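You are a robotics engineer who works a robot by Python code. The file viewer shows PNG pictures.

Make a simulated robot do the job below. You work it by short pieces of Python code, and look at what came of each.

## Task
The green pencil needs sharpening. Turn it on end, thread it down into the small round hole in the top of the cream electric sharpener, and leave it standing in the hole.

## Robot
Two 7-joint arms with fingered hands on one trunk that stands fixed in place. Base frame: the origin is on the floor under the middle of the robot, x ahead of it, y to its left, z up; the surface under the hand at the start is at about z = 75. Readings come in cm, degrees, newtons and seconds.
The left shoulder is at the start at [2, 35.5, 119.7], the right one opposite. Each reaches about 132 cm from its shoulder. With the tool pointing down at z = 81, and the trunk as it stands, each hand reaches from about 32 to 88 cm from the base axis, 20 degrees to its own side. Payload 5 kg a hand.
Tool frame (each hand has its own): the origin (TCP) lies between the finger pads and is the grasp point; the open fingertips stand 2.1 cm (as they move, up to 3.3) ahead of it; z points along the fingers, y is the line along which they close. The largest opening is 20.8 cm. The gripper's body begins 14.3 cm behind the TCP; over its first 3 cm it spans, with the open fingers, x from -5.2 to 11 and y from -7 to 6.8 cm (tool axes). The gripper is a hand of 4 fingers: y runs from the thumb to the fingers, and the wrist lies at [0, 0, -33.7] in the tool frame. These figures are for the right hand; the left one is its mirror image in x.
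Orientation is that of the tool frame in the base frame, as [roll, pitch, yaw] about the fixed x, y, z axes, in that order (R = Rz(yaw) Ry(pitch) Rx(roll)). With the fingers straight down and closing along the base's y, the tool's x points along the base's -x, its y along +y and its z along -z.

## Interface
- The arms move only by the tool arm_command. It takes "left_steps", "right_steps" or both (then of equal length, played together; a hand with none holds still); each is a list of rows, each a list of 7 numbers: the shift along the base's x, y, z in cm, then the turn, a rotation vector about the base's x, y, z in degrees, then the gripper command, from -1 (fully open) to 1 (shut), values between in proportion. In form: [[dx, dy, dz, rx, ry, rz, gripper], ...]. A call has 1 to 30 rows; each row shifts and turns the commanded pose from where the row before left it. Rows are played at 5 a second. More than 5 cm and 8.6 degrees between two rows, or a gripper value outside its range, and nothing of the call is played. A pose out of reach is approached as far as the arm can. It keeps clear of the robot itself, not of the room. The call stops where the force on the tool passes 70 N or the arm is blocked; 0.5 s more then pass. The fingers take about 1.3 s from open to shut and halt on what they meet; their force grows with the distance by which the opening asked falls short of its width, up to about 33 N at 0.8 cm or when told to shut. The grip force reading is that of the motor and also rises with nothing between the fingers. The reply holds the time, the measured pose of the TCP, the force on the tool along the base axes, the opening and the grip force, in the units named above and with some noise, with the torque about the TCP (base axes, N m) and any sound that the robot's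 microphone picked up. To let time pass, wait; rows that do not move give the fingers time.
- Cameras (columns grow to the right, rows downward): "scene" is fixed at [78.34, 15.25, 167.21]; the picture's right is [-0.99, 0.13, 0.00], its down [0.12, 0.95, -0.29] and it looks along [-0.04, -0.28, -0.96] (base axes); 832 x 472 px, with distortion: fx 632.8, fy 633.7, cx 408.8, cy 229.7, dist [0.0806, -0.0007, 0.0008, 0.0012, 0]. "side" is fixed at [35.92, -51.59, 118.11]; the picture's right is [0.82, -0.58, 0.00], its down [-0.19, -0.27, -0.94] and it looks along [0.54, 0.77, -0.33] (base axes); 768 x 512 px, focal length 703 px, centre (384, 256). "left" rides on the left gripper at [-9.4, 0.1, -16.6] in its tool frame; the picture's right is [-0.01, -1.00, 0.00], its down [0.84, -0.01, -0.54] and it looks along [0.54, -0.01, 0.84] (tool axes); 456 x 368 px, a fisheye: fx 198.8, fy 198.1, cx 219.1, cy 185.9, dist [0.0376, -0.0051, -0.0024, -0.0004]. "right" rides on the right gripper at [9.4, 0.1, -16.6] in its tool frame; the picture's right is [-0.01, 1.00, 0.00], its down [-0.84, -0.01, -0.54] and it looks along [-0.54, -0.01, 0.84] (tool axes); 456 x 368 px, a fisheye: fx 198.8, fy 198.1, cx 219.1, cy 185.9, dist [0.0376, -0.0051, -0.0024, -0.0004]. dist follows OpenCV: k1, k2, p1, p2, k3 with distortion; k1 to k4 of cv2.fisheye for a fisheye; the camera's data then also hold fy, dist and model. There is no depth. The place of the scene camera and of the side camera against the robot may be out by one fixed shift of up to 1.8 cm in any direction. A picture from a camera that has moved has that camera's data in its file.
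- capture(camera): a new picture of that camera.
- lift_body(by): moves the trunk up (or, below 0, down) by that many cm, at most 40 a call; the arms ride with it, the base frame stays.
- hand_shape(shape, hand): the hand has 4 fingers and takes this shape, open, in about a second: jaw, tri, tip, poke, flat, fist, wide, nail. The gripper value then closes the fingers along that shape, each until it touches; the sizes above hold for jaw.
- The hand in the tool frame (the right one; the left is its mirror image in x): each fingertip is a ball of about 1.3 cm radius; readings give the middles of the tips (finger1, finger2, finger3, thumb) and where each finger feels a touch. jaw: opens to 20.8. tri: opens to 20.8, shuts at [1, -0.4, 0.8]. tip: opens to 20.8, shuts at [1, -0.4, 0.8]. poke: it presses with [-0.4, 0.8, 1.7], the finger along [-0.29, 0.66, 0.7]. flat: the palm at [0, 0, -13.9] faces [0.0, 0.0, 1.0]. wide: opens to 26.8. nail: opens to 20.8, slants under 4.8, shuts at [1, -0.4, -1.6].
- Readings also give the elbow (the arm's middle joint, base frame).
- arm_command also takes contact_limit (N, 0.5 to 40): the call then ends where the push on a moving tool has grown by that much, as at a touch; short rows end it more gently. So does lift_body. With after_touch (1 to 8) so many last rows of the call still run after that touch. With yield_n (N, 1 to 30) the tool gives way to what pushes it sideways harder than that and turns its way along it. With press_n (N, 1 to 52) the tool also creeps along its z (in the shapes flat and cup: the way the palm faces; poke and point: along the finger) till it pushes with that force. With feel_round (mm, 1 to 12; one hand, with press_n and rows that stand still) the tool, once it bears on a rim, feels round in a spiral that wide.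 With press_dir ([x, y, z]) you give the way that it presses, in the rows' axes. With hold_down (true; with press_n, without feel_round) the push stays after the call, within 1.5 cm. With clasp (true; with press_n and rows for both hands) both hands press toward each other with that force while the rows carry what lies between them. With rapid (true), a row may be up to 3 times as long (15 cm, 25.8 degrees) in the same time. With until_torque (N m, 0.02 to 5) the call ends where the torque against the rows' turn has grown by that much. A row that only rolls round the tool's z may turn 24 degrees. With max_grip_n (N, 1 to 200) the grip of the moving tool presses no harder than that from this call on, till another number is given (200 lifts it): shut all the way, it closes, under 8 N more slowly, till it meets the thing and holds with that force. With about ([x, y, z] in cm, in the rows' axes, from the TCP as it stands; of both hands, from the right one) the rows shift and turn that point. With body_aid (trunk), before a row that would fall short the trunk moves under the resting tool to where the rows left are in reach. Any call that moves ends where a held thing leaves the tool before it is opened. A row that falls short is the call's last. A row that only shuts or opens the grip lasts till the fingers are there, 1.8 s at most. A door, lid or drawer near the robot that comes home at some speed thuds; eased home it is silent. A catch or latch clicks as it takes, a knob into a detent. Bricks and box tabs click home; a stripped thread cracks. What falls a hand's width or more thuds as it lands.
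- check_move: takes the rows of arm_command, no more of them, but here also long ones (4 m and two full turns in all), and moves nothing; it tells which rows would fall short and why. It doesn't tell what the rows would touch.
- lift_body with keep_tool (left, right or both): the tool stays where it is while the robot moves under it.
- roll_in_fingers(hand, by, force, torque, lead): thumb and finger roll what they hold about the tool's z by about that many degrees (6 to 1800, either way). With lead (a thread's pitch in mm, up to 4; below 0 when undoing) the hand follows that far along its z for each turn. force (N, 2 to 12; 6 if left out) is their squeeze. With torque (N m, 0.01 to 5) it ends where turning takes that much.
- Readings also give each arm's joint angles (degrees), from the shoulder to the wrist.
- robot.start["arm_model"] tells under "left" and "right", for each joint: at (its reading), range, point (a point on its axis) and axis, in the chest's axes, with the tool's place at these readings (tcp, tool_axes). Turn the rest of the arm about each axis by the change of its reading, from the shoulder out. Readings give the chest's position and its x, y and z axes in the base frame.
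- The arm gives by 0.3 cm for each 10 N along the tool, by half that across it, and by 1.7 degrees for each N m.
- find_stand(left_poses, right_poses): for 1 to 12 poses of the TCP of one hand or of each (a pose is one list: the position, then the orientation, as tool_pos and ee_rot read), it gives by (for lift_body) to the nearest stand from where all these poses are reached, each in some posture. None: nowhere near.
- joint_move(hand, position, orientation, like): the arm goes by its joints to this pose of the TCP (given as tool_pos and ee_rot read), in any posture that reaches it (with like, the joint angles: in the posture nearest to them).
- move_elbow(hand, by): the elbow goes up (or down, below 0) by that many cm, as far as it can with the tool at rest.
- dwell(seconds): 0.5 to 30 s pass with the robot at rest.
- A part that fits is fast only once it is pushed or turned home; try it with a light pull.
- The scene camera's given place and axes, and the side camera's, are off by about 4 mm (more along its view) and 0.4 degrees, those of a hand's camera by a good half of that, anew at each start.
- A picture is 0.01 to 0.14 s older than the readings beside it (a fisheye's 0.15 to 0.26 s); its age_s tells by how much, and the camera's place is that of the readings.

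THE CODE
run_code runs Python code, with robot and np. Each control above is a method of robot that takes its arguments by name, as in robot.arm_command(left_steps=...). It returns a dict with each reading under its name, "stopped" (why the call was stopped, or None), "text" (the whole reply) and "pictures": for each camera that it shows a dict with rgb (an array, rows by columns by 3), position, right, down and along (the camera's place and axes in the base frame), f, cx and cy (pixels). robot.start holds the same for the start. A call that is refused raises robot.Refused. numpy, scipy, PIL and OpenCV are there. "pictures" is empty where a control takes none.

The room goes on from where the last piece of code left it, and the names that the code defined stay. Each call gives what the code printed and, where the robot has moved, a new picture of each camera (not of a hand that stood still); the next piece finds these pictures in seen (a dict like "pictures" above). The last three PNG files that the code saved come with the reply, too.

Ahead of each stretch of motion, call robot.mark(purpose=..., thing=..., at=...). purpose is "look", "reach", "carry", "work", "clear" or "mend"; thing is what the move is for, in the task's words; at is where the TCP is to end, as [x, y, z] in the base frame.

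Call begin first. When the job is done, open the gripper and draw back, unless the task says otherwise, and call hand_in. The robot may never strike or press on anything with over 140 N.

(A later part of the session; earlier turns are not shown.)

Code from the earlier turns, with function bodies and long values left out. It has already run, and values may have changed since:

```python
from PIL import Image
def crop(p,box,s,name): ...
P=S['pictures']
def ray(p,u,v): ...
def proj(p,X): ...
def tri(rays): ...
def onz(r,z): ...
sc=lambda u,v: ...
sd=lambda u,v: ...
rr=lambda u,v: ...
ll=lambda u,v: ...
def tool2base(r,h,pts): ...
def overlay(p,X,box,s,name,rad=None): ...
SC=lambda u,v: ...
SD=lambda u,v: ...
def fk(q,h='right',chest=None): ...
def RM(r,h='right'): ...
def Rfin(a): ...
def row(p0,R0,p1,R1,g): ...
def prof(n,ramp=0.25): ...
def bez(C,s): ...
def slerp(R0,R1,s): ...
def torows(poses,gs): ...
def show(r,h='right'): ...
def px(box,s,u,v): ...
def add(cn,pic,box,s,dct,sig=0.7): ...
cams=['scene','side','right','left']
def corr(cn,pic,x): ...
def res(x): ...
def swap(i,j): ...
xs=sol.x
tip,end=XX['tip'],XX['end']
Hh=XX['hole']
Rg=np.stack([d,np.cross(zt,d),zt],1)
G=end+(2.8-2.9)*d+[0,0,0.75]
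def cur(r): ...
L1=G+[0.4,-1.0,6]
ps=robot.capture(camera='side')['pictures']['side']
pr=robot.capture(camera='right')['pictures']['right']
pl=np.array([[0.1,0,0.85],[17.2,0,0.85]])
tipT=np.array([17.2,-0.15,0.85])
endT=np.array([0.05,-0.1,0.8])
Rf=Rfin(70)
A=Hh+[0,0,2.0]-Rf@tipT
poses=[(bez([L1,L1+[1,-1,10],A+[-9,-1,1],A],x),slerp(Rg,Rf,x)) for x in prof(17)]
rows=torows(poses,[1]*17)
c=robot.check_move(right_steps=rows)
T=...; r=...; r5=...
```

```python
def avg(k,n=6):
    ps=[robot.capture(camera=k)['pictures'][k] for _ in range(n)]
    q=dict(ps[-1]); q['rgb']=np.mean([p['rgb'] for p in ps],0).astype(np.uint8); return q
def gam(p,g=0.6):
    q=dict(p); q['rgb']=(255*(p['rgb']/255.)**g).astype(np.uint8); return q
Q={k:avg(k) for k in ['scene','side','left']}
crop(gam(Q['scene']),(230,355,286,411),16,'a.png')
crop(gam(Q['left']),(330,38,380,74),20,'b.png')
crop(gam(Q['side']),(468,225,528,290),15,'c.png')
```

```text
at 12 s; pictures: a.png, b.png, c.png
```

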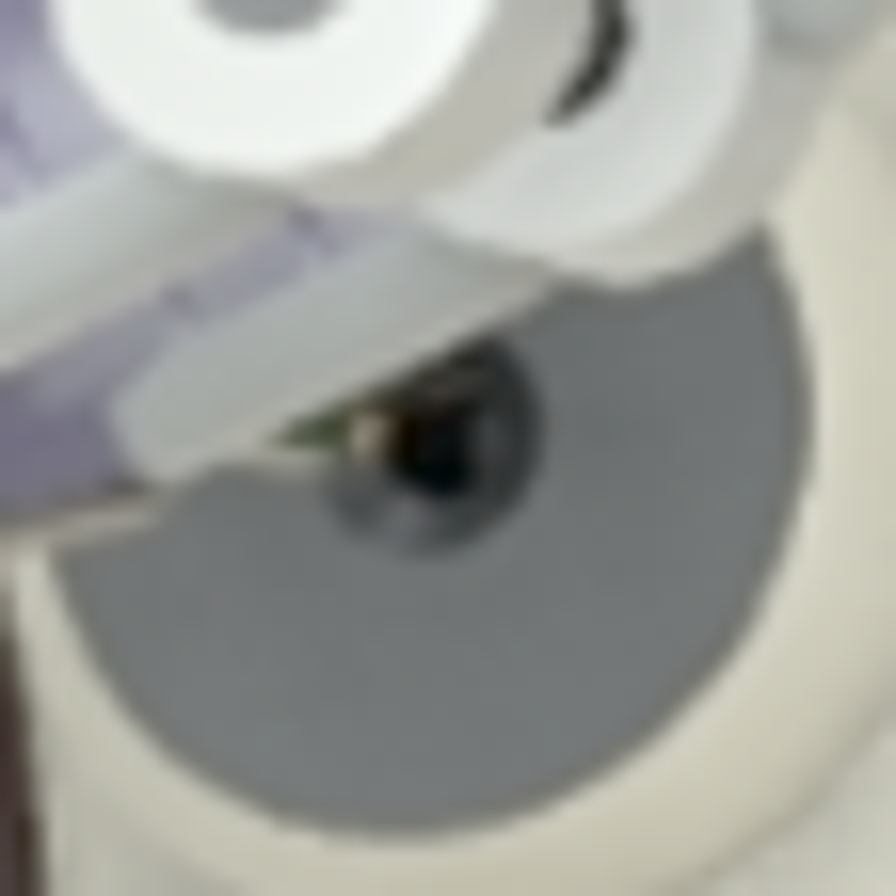

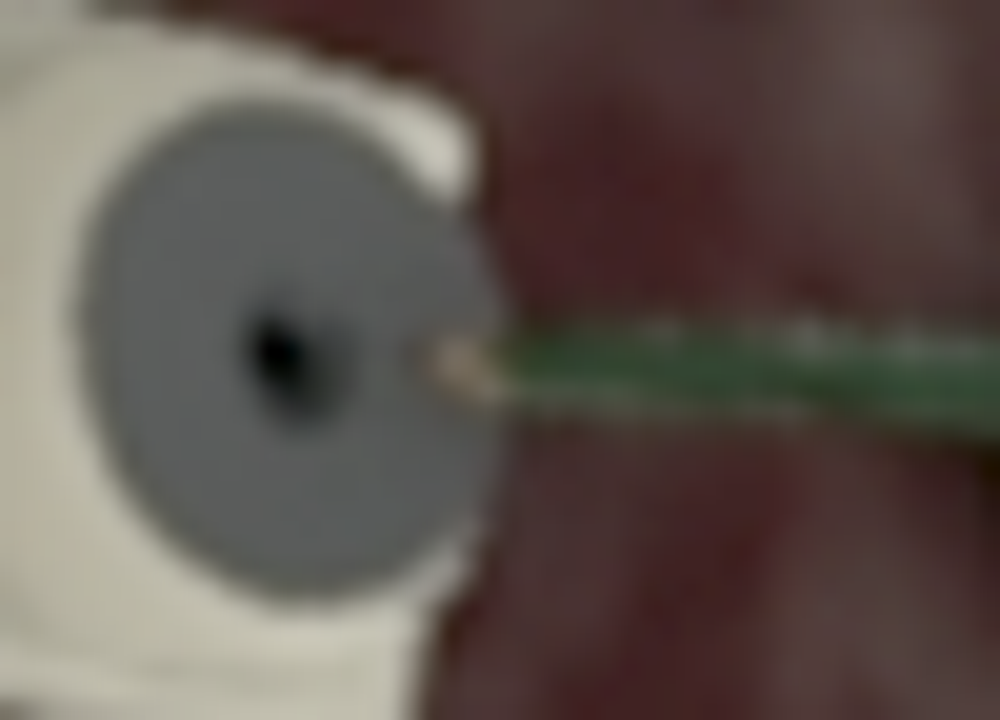

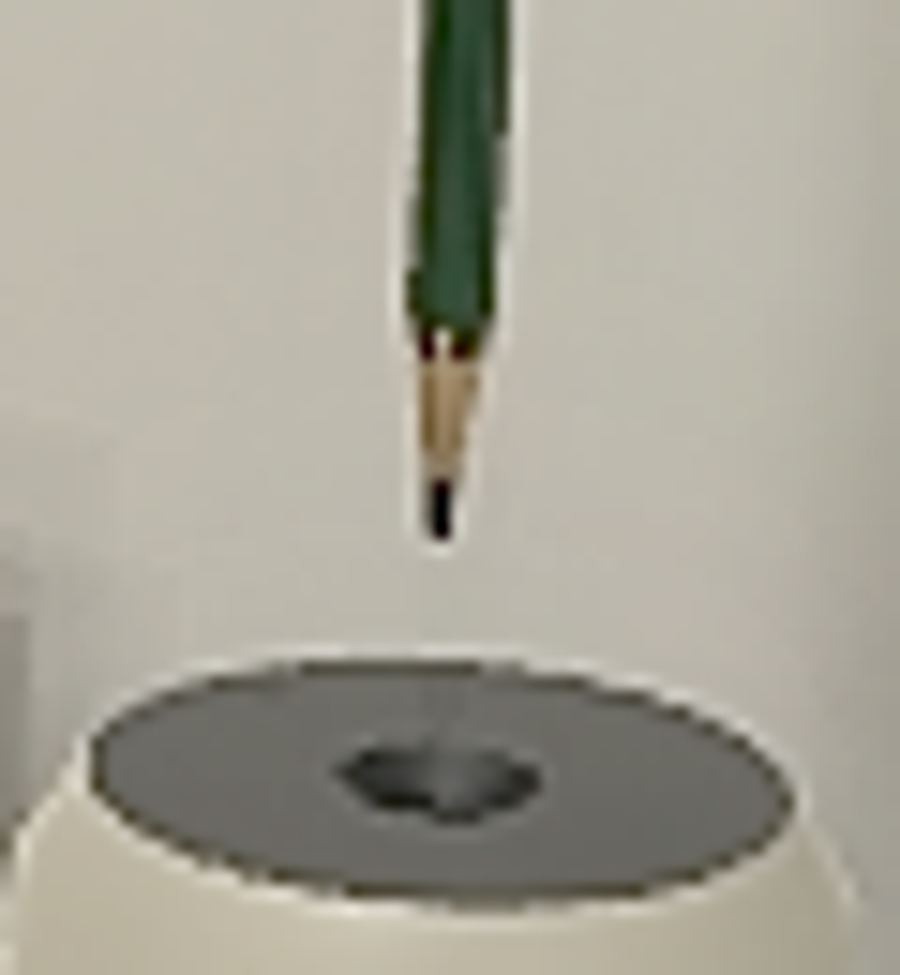

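```python
CS,CL,CD=corr('scene',Q['scene'],xs),corr('left',Q['left'],xs),corr('side',Q['side'],xs)
f1=lambda u,v:ray(CS,*px((230,355),16,u,v)); f2=lambda u,v:ray(CL,*px((330,38),20,u,v)); f3=lambda u,v:ray(CD,*px((468,225),15,u,v))
h,e=tri([f1(428,442),f2(297,354),f3(442,781)]); print('hole',h,e)
w,e=tri([f1(398,432),f2(430,362),f3(442,478)]); print('wood end',w,e)
cb,e=tri([f1(352,420),f2(500,367),f3(449,345)]); print('cone base',cb,e)
pin=tool2base(r5,'right',[[2.9,-0.16,0.78]])[0]; print('pinch',pin)
# top of pencil by side and left cameras
o1,d1=ray(CD,*px((440,90),5,321,215)); o2,d2=ray(CL,*px((310,20),9,880,352))
n1=np.cross(d1,w-o1); n2=np.cross(d2,w-o2); ax=np.cross(n1,n2); ax/=np.linalg.norm(ax)*np.sign(ax[2]); print('axis',ax*100, 'from pinch',(pin-w)/np.linalg.norm(pin-w)*100)
print('tip z',onz(f3(440,542),87.6))
print(RM(r5)*100)
```

```text
hole [95.74  9.18 85.44] [0.05, 0.08, 0.05]
wood end [95.51  9.26 88.17] [0.14, 0.02, 0.13]
cone base [95.5   9.22 89.38] [0.1, 0.03, 0.1]
pinch [ 95.57   9.11 101.73]
axis [  0.34  -0.46 100.  ] from pinch [ 0.45 -1.07 99.99]
tip z [95.68  9.23 87.6 ]
[[   0.45  -94.03   34.04]
 [  -0.53   34.04   94.03]
 [-100.     -0.6    -0.35]]
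at 12 s; pictures: none, as the robot has not moved
```

```python
rows=[[0.12,-0.04,-0.5,0,0,0,1],[0.08,-0.02,-0.5,0,0,0,1]]+[[0,0,-0.5,0,0,0,1]]*6+[[0,0,-0.4,0,0,0,1]]*11
tot=np.array(rows)[:,:3].sum(0); print(tot)
print(robot.check_move(right_steps=rows)['text'])
robot.mark(purpose='carry',thing='green pencil into the sharpener hole',at=[float(x) for x in A+tot])
r=robot.arm_command(right_steps=rows,contact_limit=3); print(r['text']); r6=r
Q={k:avg(k,3) for k in ['scene','side','left']}
T=np.vstack([tool2base(r,'right',[tipT,endT]),Hh]); print(T)
overlay(corr('side',gam(Q['side']),xs),T,(440,130,570,340),5,'a.png')
overlay(corr('left',gam(Q['left']),xs),T,(310,20,420,110),9,'c.png')
```

```text
[ 0.2  -0.06 -8.4 ]
every row is in reach
right fingertips at the last pose, as now bent (base frame): [[94.8, 9.2, 93.4], [95.0, 9.3, 99.2], [96.7, 8.5, 99.2], [97.2, 8.5, 93.4]]
time: 15.7
left_tool_pos: [77.51, 34.74, 110.97]
left_ee_rot: [180.0, 0.0, -176.2]
left_wrist_force: [-0.4, 0.0, 0.1]
left_moment: [0.0, 0.01, -0.01]
left_finger_gap: 20.81
left_finger_force: 0.0
left_shape: jaw
left_fingertips: [[-2.91, 11.66, 0.84], [2.87, 11.72, 0.77], [2.92, -11.71, 0.8], [-2.94, -11.73, 0.86]]
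left_joint angles: [107.1, 38.1, -88.3, 81.0, -78.4, 104.0, -41.7]
left_elbow: [42.59, 63.9, 132.25]
right_tool_pos: [95.33, 8.2, 99.1]
right_ee_rot: [-106.6, 89.7, -36.6]
right_wrist_force: [0.7, -0.2, 1.4]
right_moment: [0.01, 0.03, 0.04]
right_finger_gap: 0.2
right_finger_force: 18.0
right_shape: jaw
right_fingertips: [[2.84, 1.12, 0.65], [-2.89, 0.82, 0.81], [-2.9, -1.01, 0.74], [2.96, -1.37, 0.81]]
right_touch: [[2.95, 0.37, 0.64], -, -, [2.92, -0.36, 0.87]]
right_joint angles: [60.1, 20.6, -60.2, 68.1, -40.7, 31.5, 9.1]
right_elbow: [45.16, -50.58, 97.19]
right joints allow a turn about the tool's z of: [220.0, -190.0]
trunk travel left (down, up): [-57.8, 4.3]
chest position: [0.11, -0.12, 119.98]
chest axes: [[1.0, 0.0, -0.0008], [0.0, 1.0, 0.0], [0.0008, 0.0, 1.0]]
stopped in row 15 (right hand): the force on the tool changed by as much as was asked; the commanded pose now lies on the row's line, as far along as the tool got
[[95.83  8.89 81.9 ]
 [95.7   8.92 99.05]
 [95.75  9.17 85.48]]
at 16 s; pictures: scene, right, side, a.png, c.png
```

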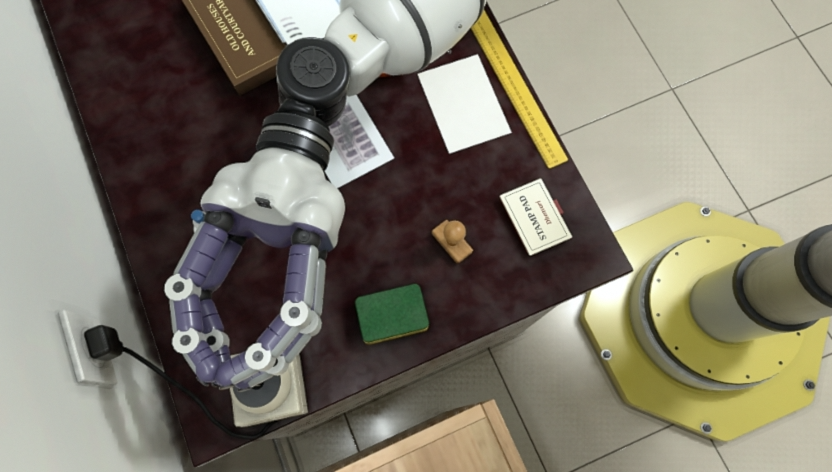

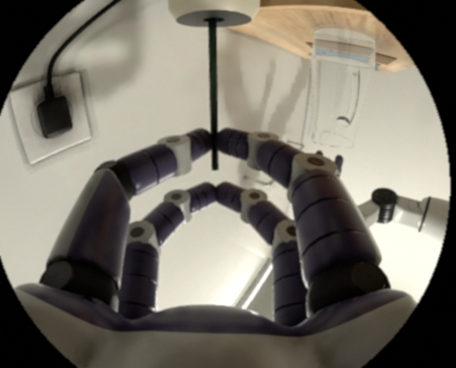

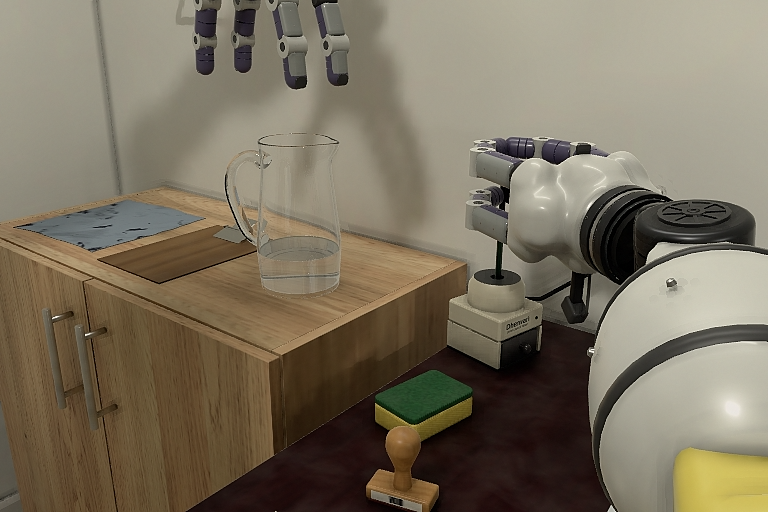

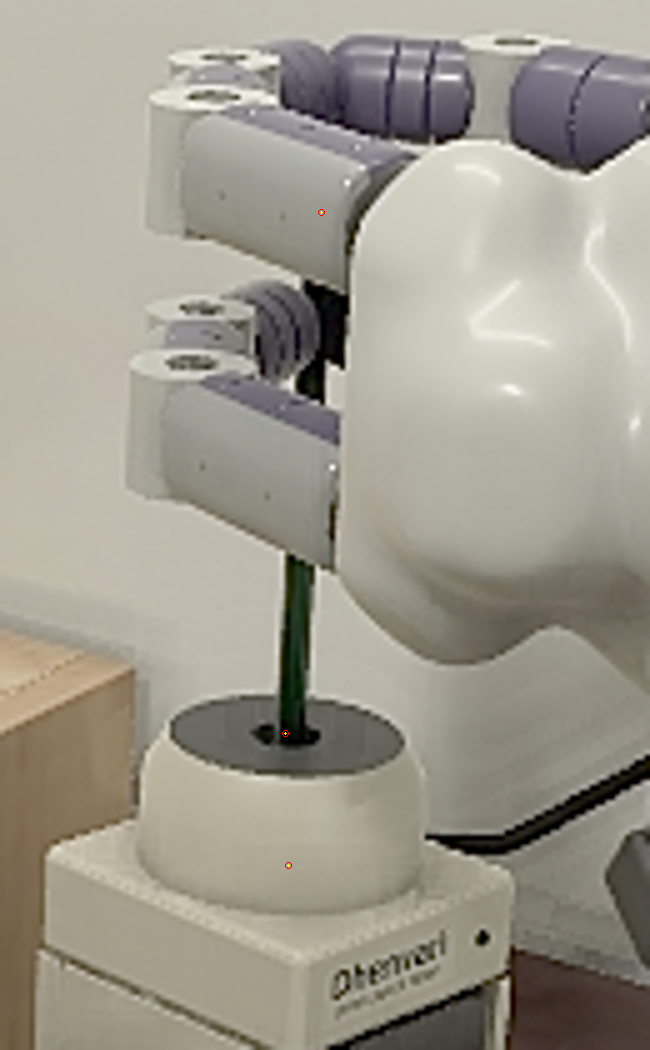

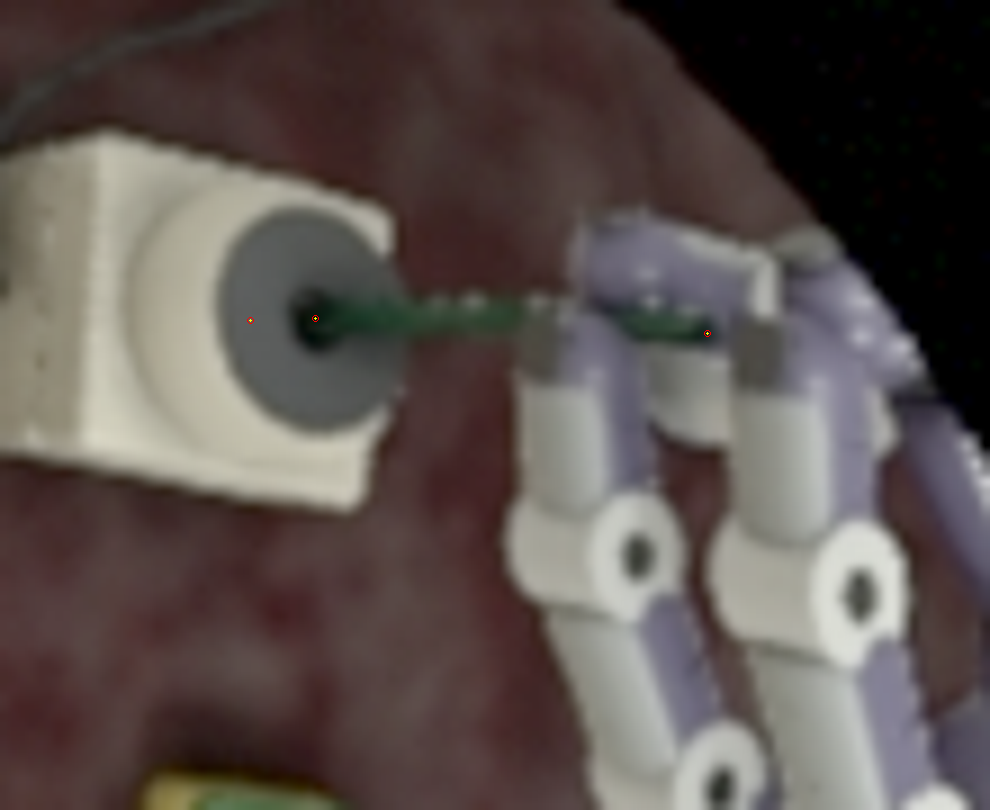

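```python
rows=[[-0.05,0.07,-0.1,0,0,0,1],[-0.04,0.06,-0.15,0,0,0,1]]+[[0,0,-0.15,0,0,0,1]]*8
pc=np.array(r6['right_tool_pos'])
robot.mark(purpose='work',thing='green pencil home in the sharpener hole',at=[float(x) for x in pc+[-0.1,0.13,-0.3]])
r=robot.arm_command(right_steps=rows,contact_limit=5); show(r); print(r['text'].split('\n')[-1]); r7=r
Q={k:avg(k,3) for k in ['scene','side','right']}
T=np.vstack([tool2base(r,'right',[tipT,endT]),Hh]); print(T)
overlay(corr('side',gam(Q['side']),xs),T,(440,130,570,340),5,'a.png')
overlay(corr('right',gam(Q['right']),xs),T,(150,0,280,200),5,'b.png')
```

```text
stopped stopped in row 5 (right hand): the force on the tool changed by as much as was asked; the commanded pose now lies on the row's line, as far along as the tool got
time 17.2
right_tool_pos [95.29, 8.2, 99.07]
right_ee_rot [-103.9, 89.7, -34.0]
right_wrist_force [-0.9, 0.6, 2.6]
right_moment [-0.02, 0.02, -0.02]
right_finger_gap 0.19
right_finger_force 18.0
right_shape jaw
right_fingertips [[2.98, 1.17, 0.81], [-2.89, 0.82, 0.81], [-2.9, -1.01, 0.74], [2.96, -1.37, 0.81]]
right_touch [[2.92, 0.24, 0.75], None, None, [2.92, -0.31, 0.82]]
right_joint angles [60.0, 20.6, -60.2, 68.2, -40.7, 31.5, 9.0]
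right_elbow [45.48, -50.43, 97.19]
right joints allow a turn about the tool's z of [220.0, -190.0]
chest position [0.1, -0.12, 119.98]
stopped in row 5 (right hand): the force on the tool changed by as much as was asked; the commanded pose now lies on the row's line, as far along as the tool got
[[95.8   8.9  81.87]
 [95.66  8.92 99.02]
 [95.75  9.17 85.48]]
at 17 s; pictures: scene, side, a.png, b.png
```

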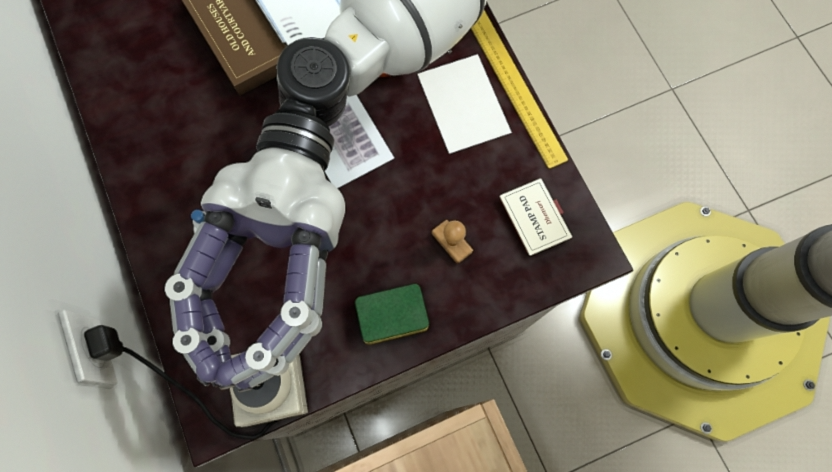

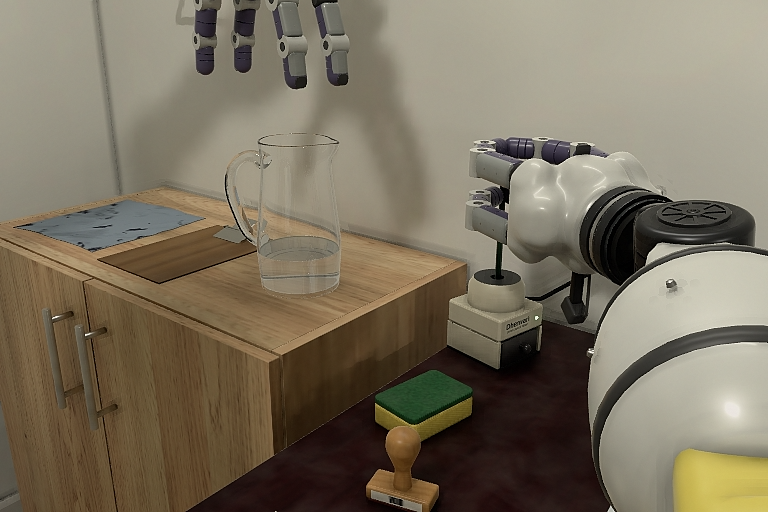

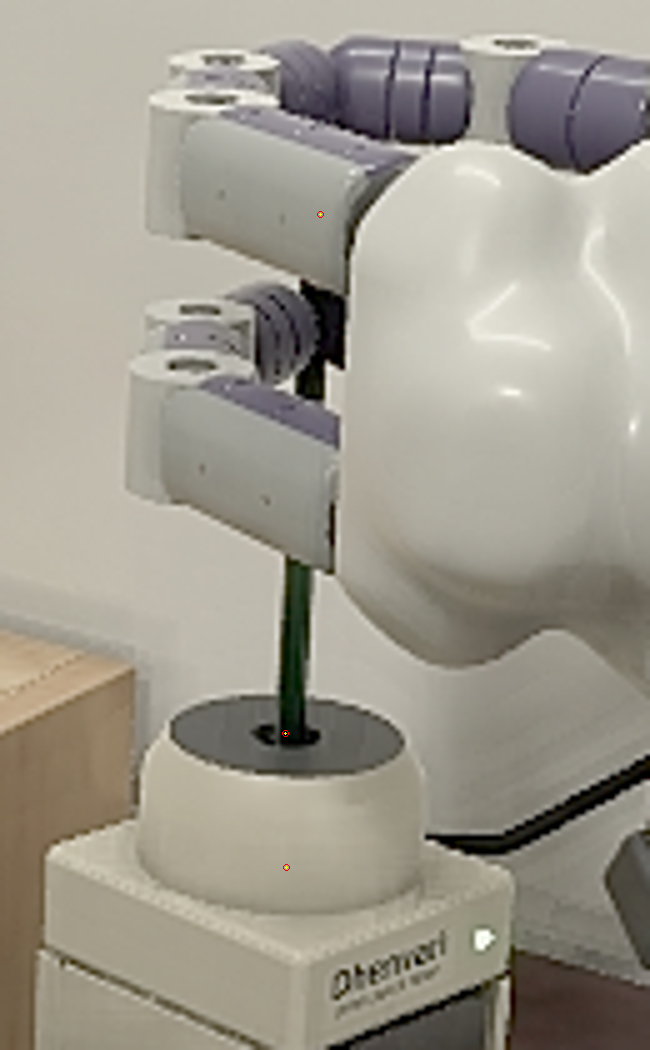

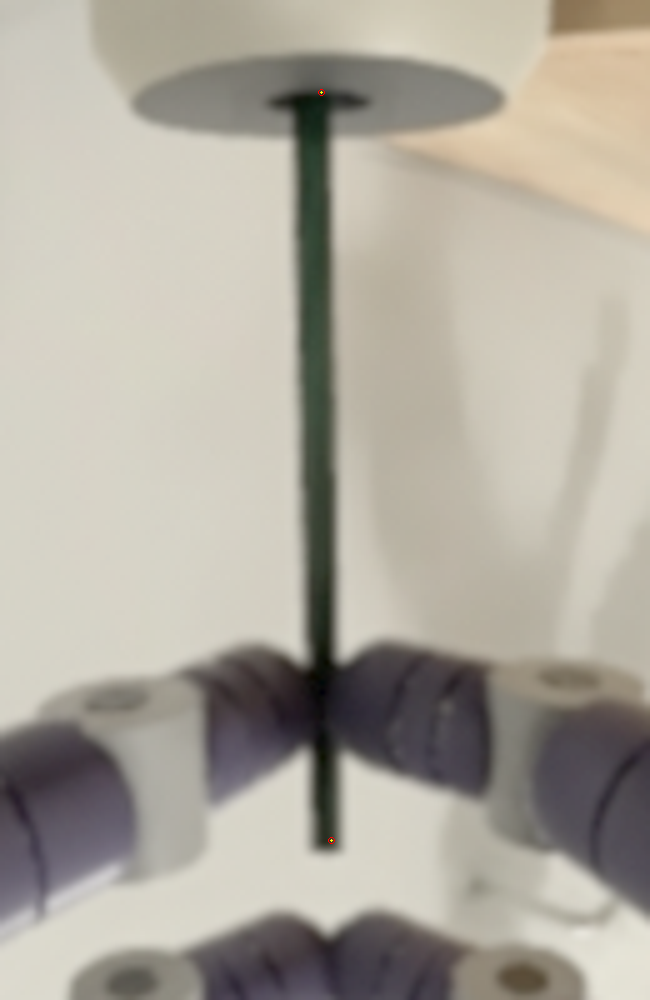

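```python
pc=np.array(r7['right_tool_pos']); zb=Rf[:,2]
B=pc-14*zb+np.array([-2,0,7])
poses=[(bez([pc,pc-7*zb+[0,0,0.5],B],x),Rf) for x in prof(9)]
gs=[0.3,0.3,0.2,0.0,-0.25,-0.5,-0.75,-1,-1]
rows=[[0,0,0,0,0,0,0.75],[0,0,0,0,0,0,0.5],[0,0,0,0,0,0,0.3]]+torows(poses,gs)
c=robot.check_move(right_steps=rows); print(c['text'])
if 'every row is in reach' in c['text']:
    robot.mark(purpose='clear',thing='green pencil',at=[float(x) for x in B])
    r=robot.arm_command(right_steps=rows); show(r); print(r['text'].split('\n')[-1]); r8=r
    Q={k:avg(k,3) for k in ['scene','side','left']}
    crop(gam(Q['side']),(430,150,570,380),4,'a.png')
    crop(gam(Q['scene']),(180,310,460,450),4,'b.png')
```

```text
rows 9 max step 2.58 0.0
every row is in reach
right fingertips at the last pose, as now bent (base frame): [[87.8, -3.7, 103.1], [88.1, -3.7, 108.9], [89.9, -4.5, 108.9], [90.3, -4.5, 103.1]]
stopped None
time 21.7
right_tool_pos [88.53, -4.76, 105.99]
right_ee_rot [-126.5, 89.6, -56.7]
right_wrist_force [-0.5, -0.1, 0.9]
right_moment [0.0, 0.0, -0.05]
right_finger_gap 20.06
right_finger_force 0.1
right_shape jaw
right_fingertips [[2.92, 11.7, 0.78], [-2.94, 11.7, 0.82], [-2.95, -11.65, 0.89], [2.91, -11.41, 0.91]]
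right_joint angles [60.1, 38.1, -59.8, 87.0, -39.3, 30.2, 17.2]
right_elbow [39.32, -64.49, 100.28]
right joints allow a turn about the tool's z of [230.0, -210.0]
chest position [0.11, -0.11, 119.98]
chest axes: [[1.0, 0.0001, -0.0008], [-0.0001, 1.0, -0.0001], [0.0008, 0.0001, 1.0]]
at 22 s; pictures: scene, right, side, a.png, b.png
```

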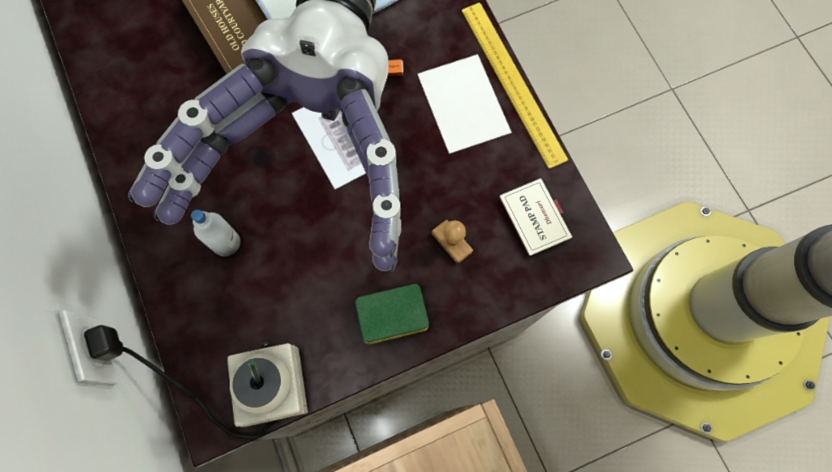

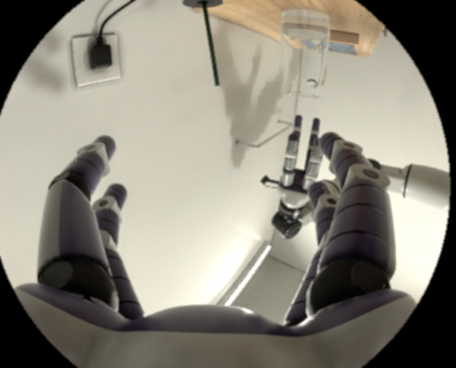

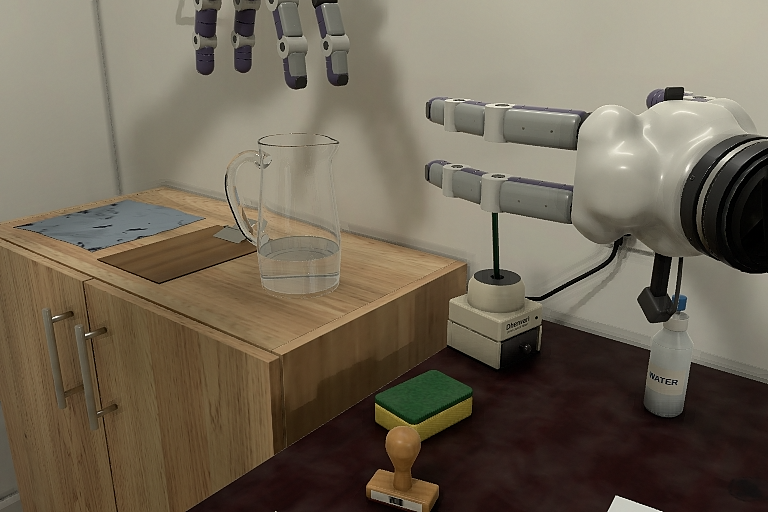

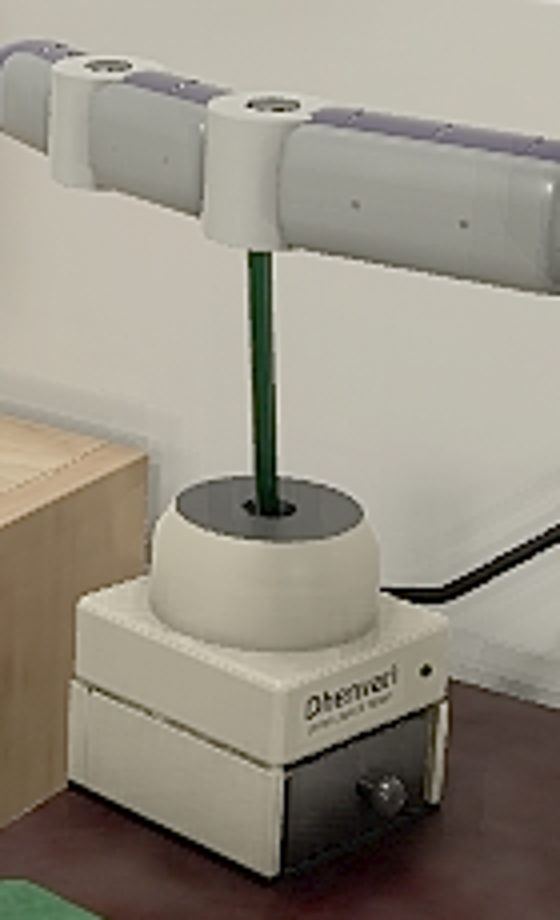

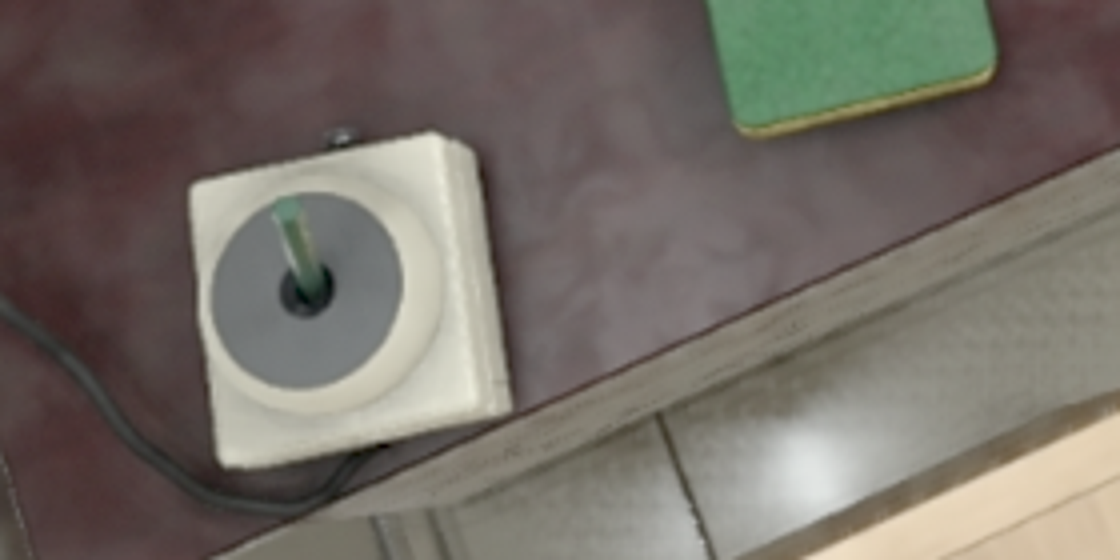

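```python
Q={k:avg(k,3) for k in cams}
crop(gam(Q['right']),(170,0,260,100),8,'a.png'); crop(gam(Q['left']),(310,20,400,90),10,'b.png')
top,e=tri([ray(corr('scene',Q['scene'],xs),*px((180,310),4,288,209)),ray(corr('right',Q['right'],xs),217,85)])
v=top-Hh; print('top',top,e,'out of hole',np.linalg.norm(v),'lean',np.degrees(np.arccos(v[2]/np.linalg.norm(v))))
Image.fromarray(np.vstack([P['scene']['rgb'],Q['scene']['rgb']])).save('c.png')
```

```text
top [93.21  8.2  98.81] [0.03, 0.03] out of hole 13.604880328141938 lean 11.518960377572625
at 22 s; pictures: a.png, b.png, c.png
```

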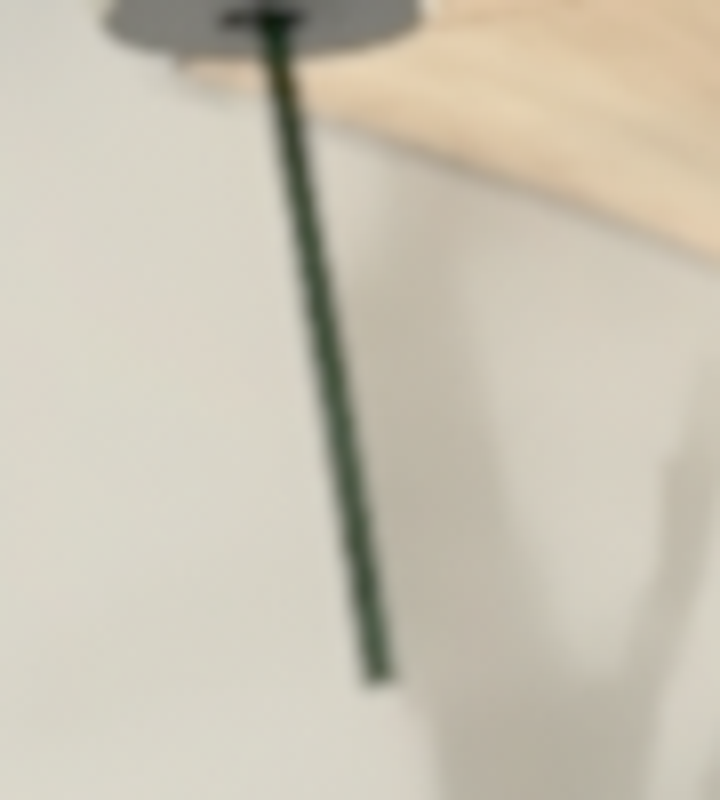

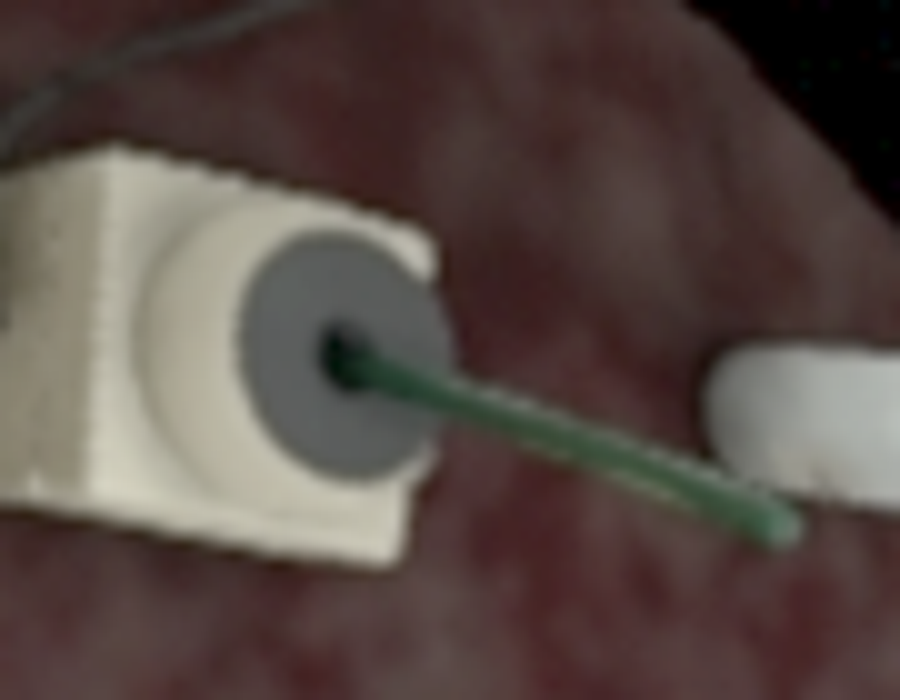

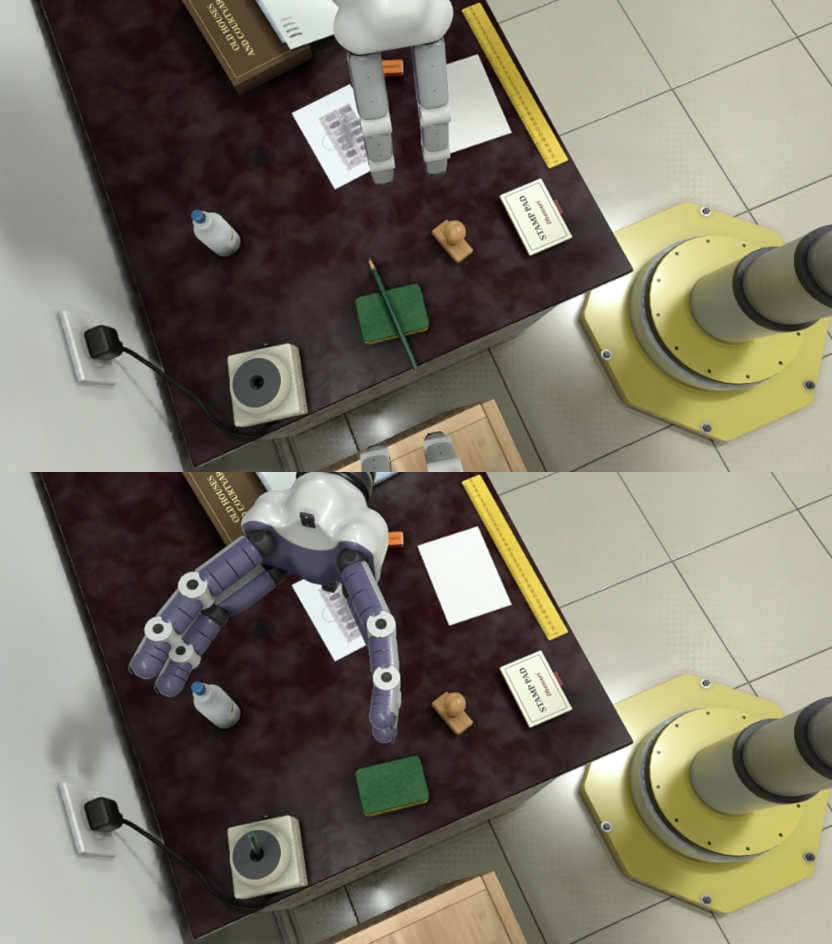

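Request:
hand_in()

```text
Handed in.
```

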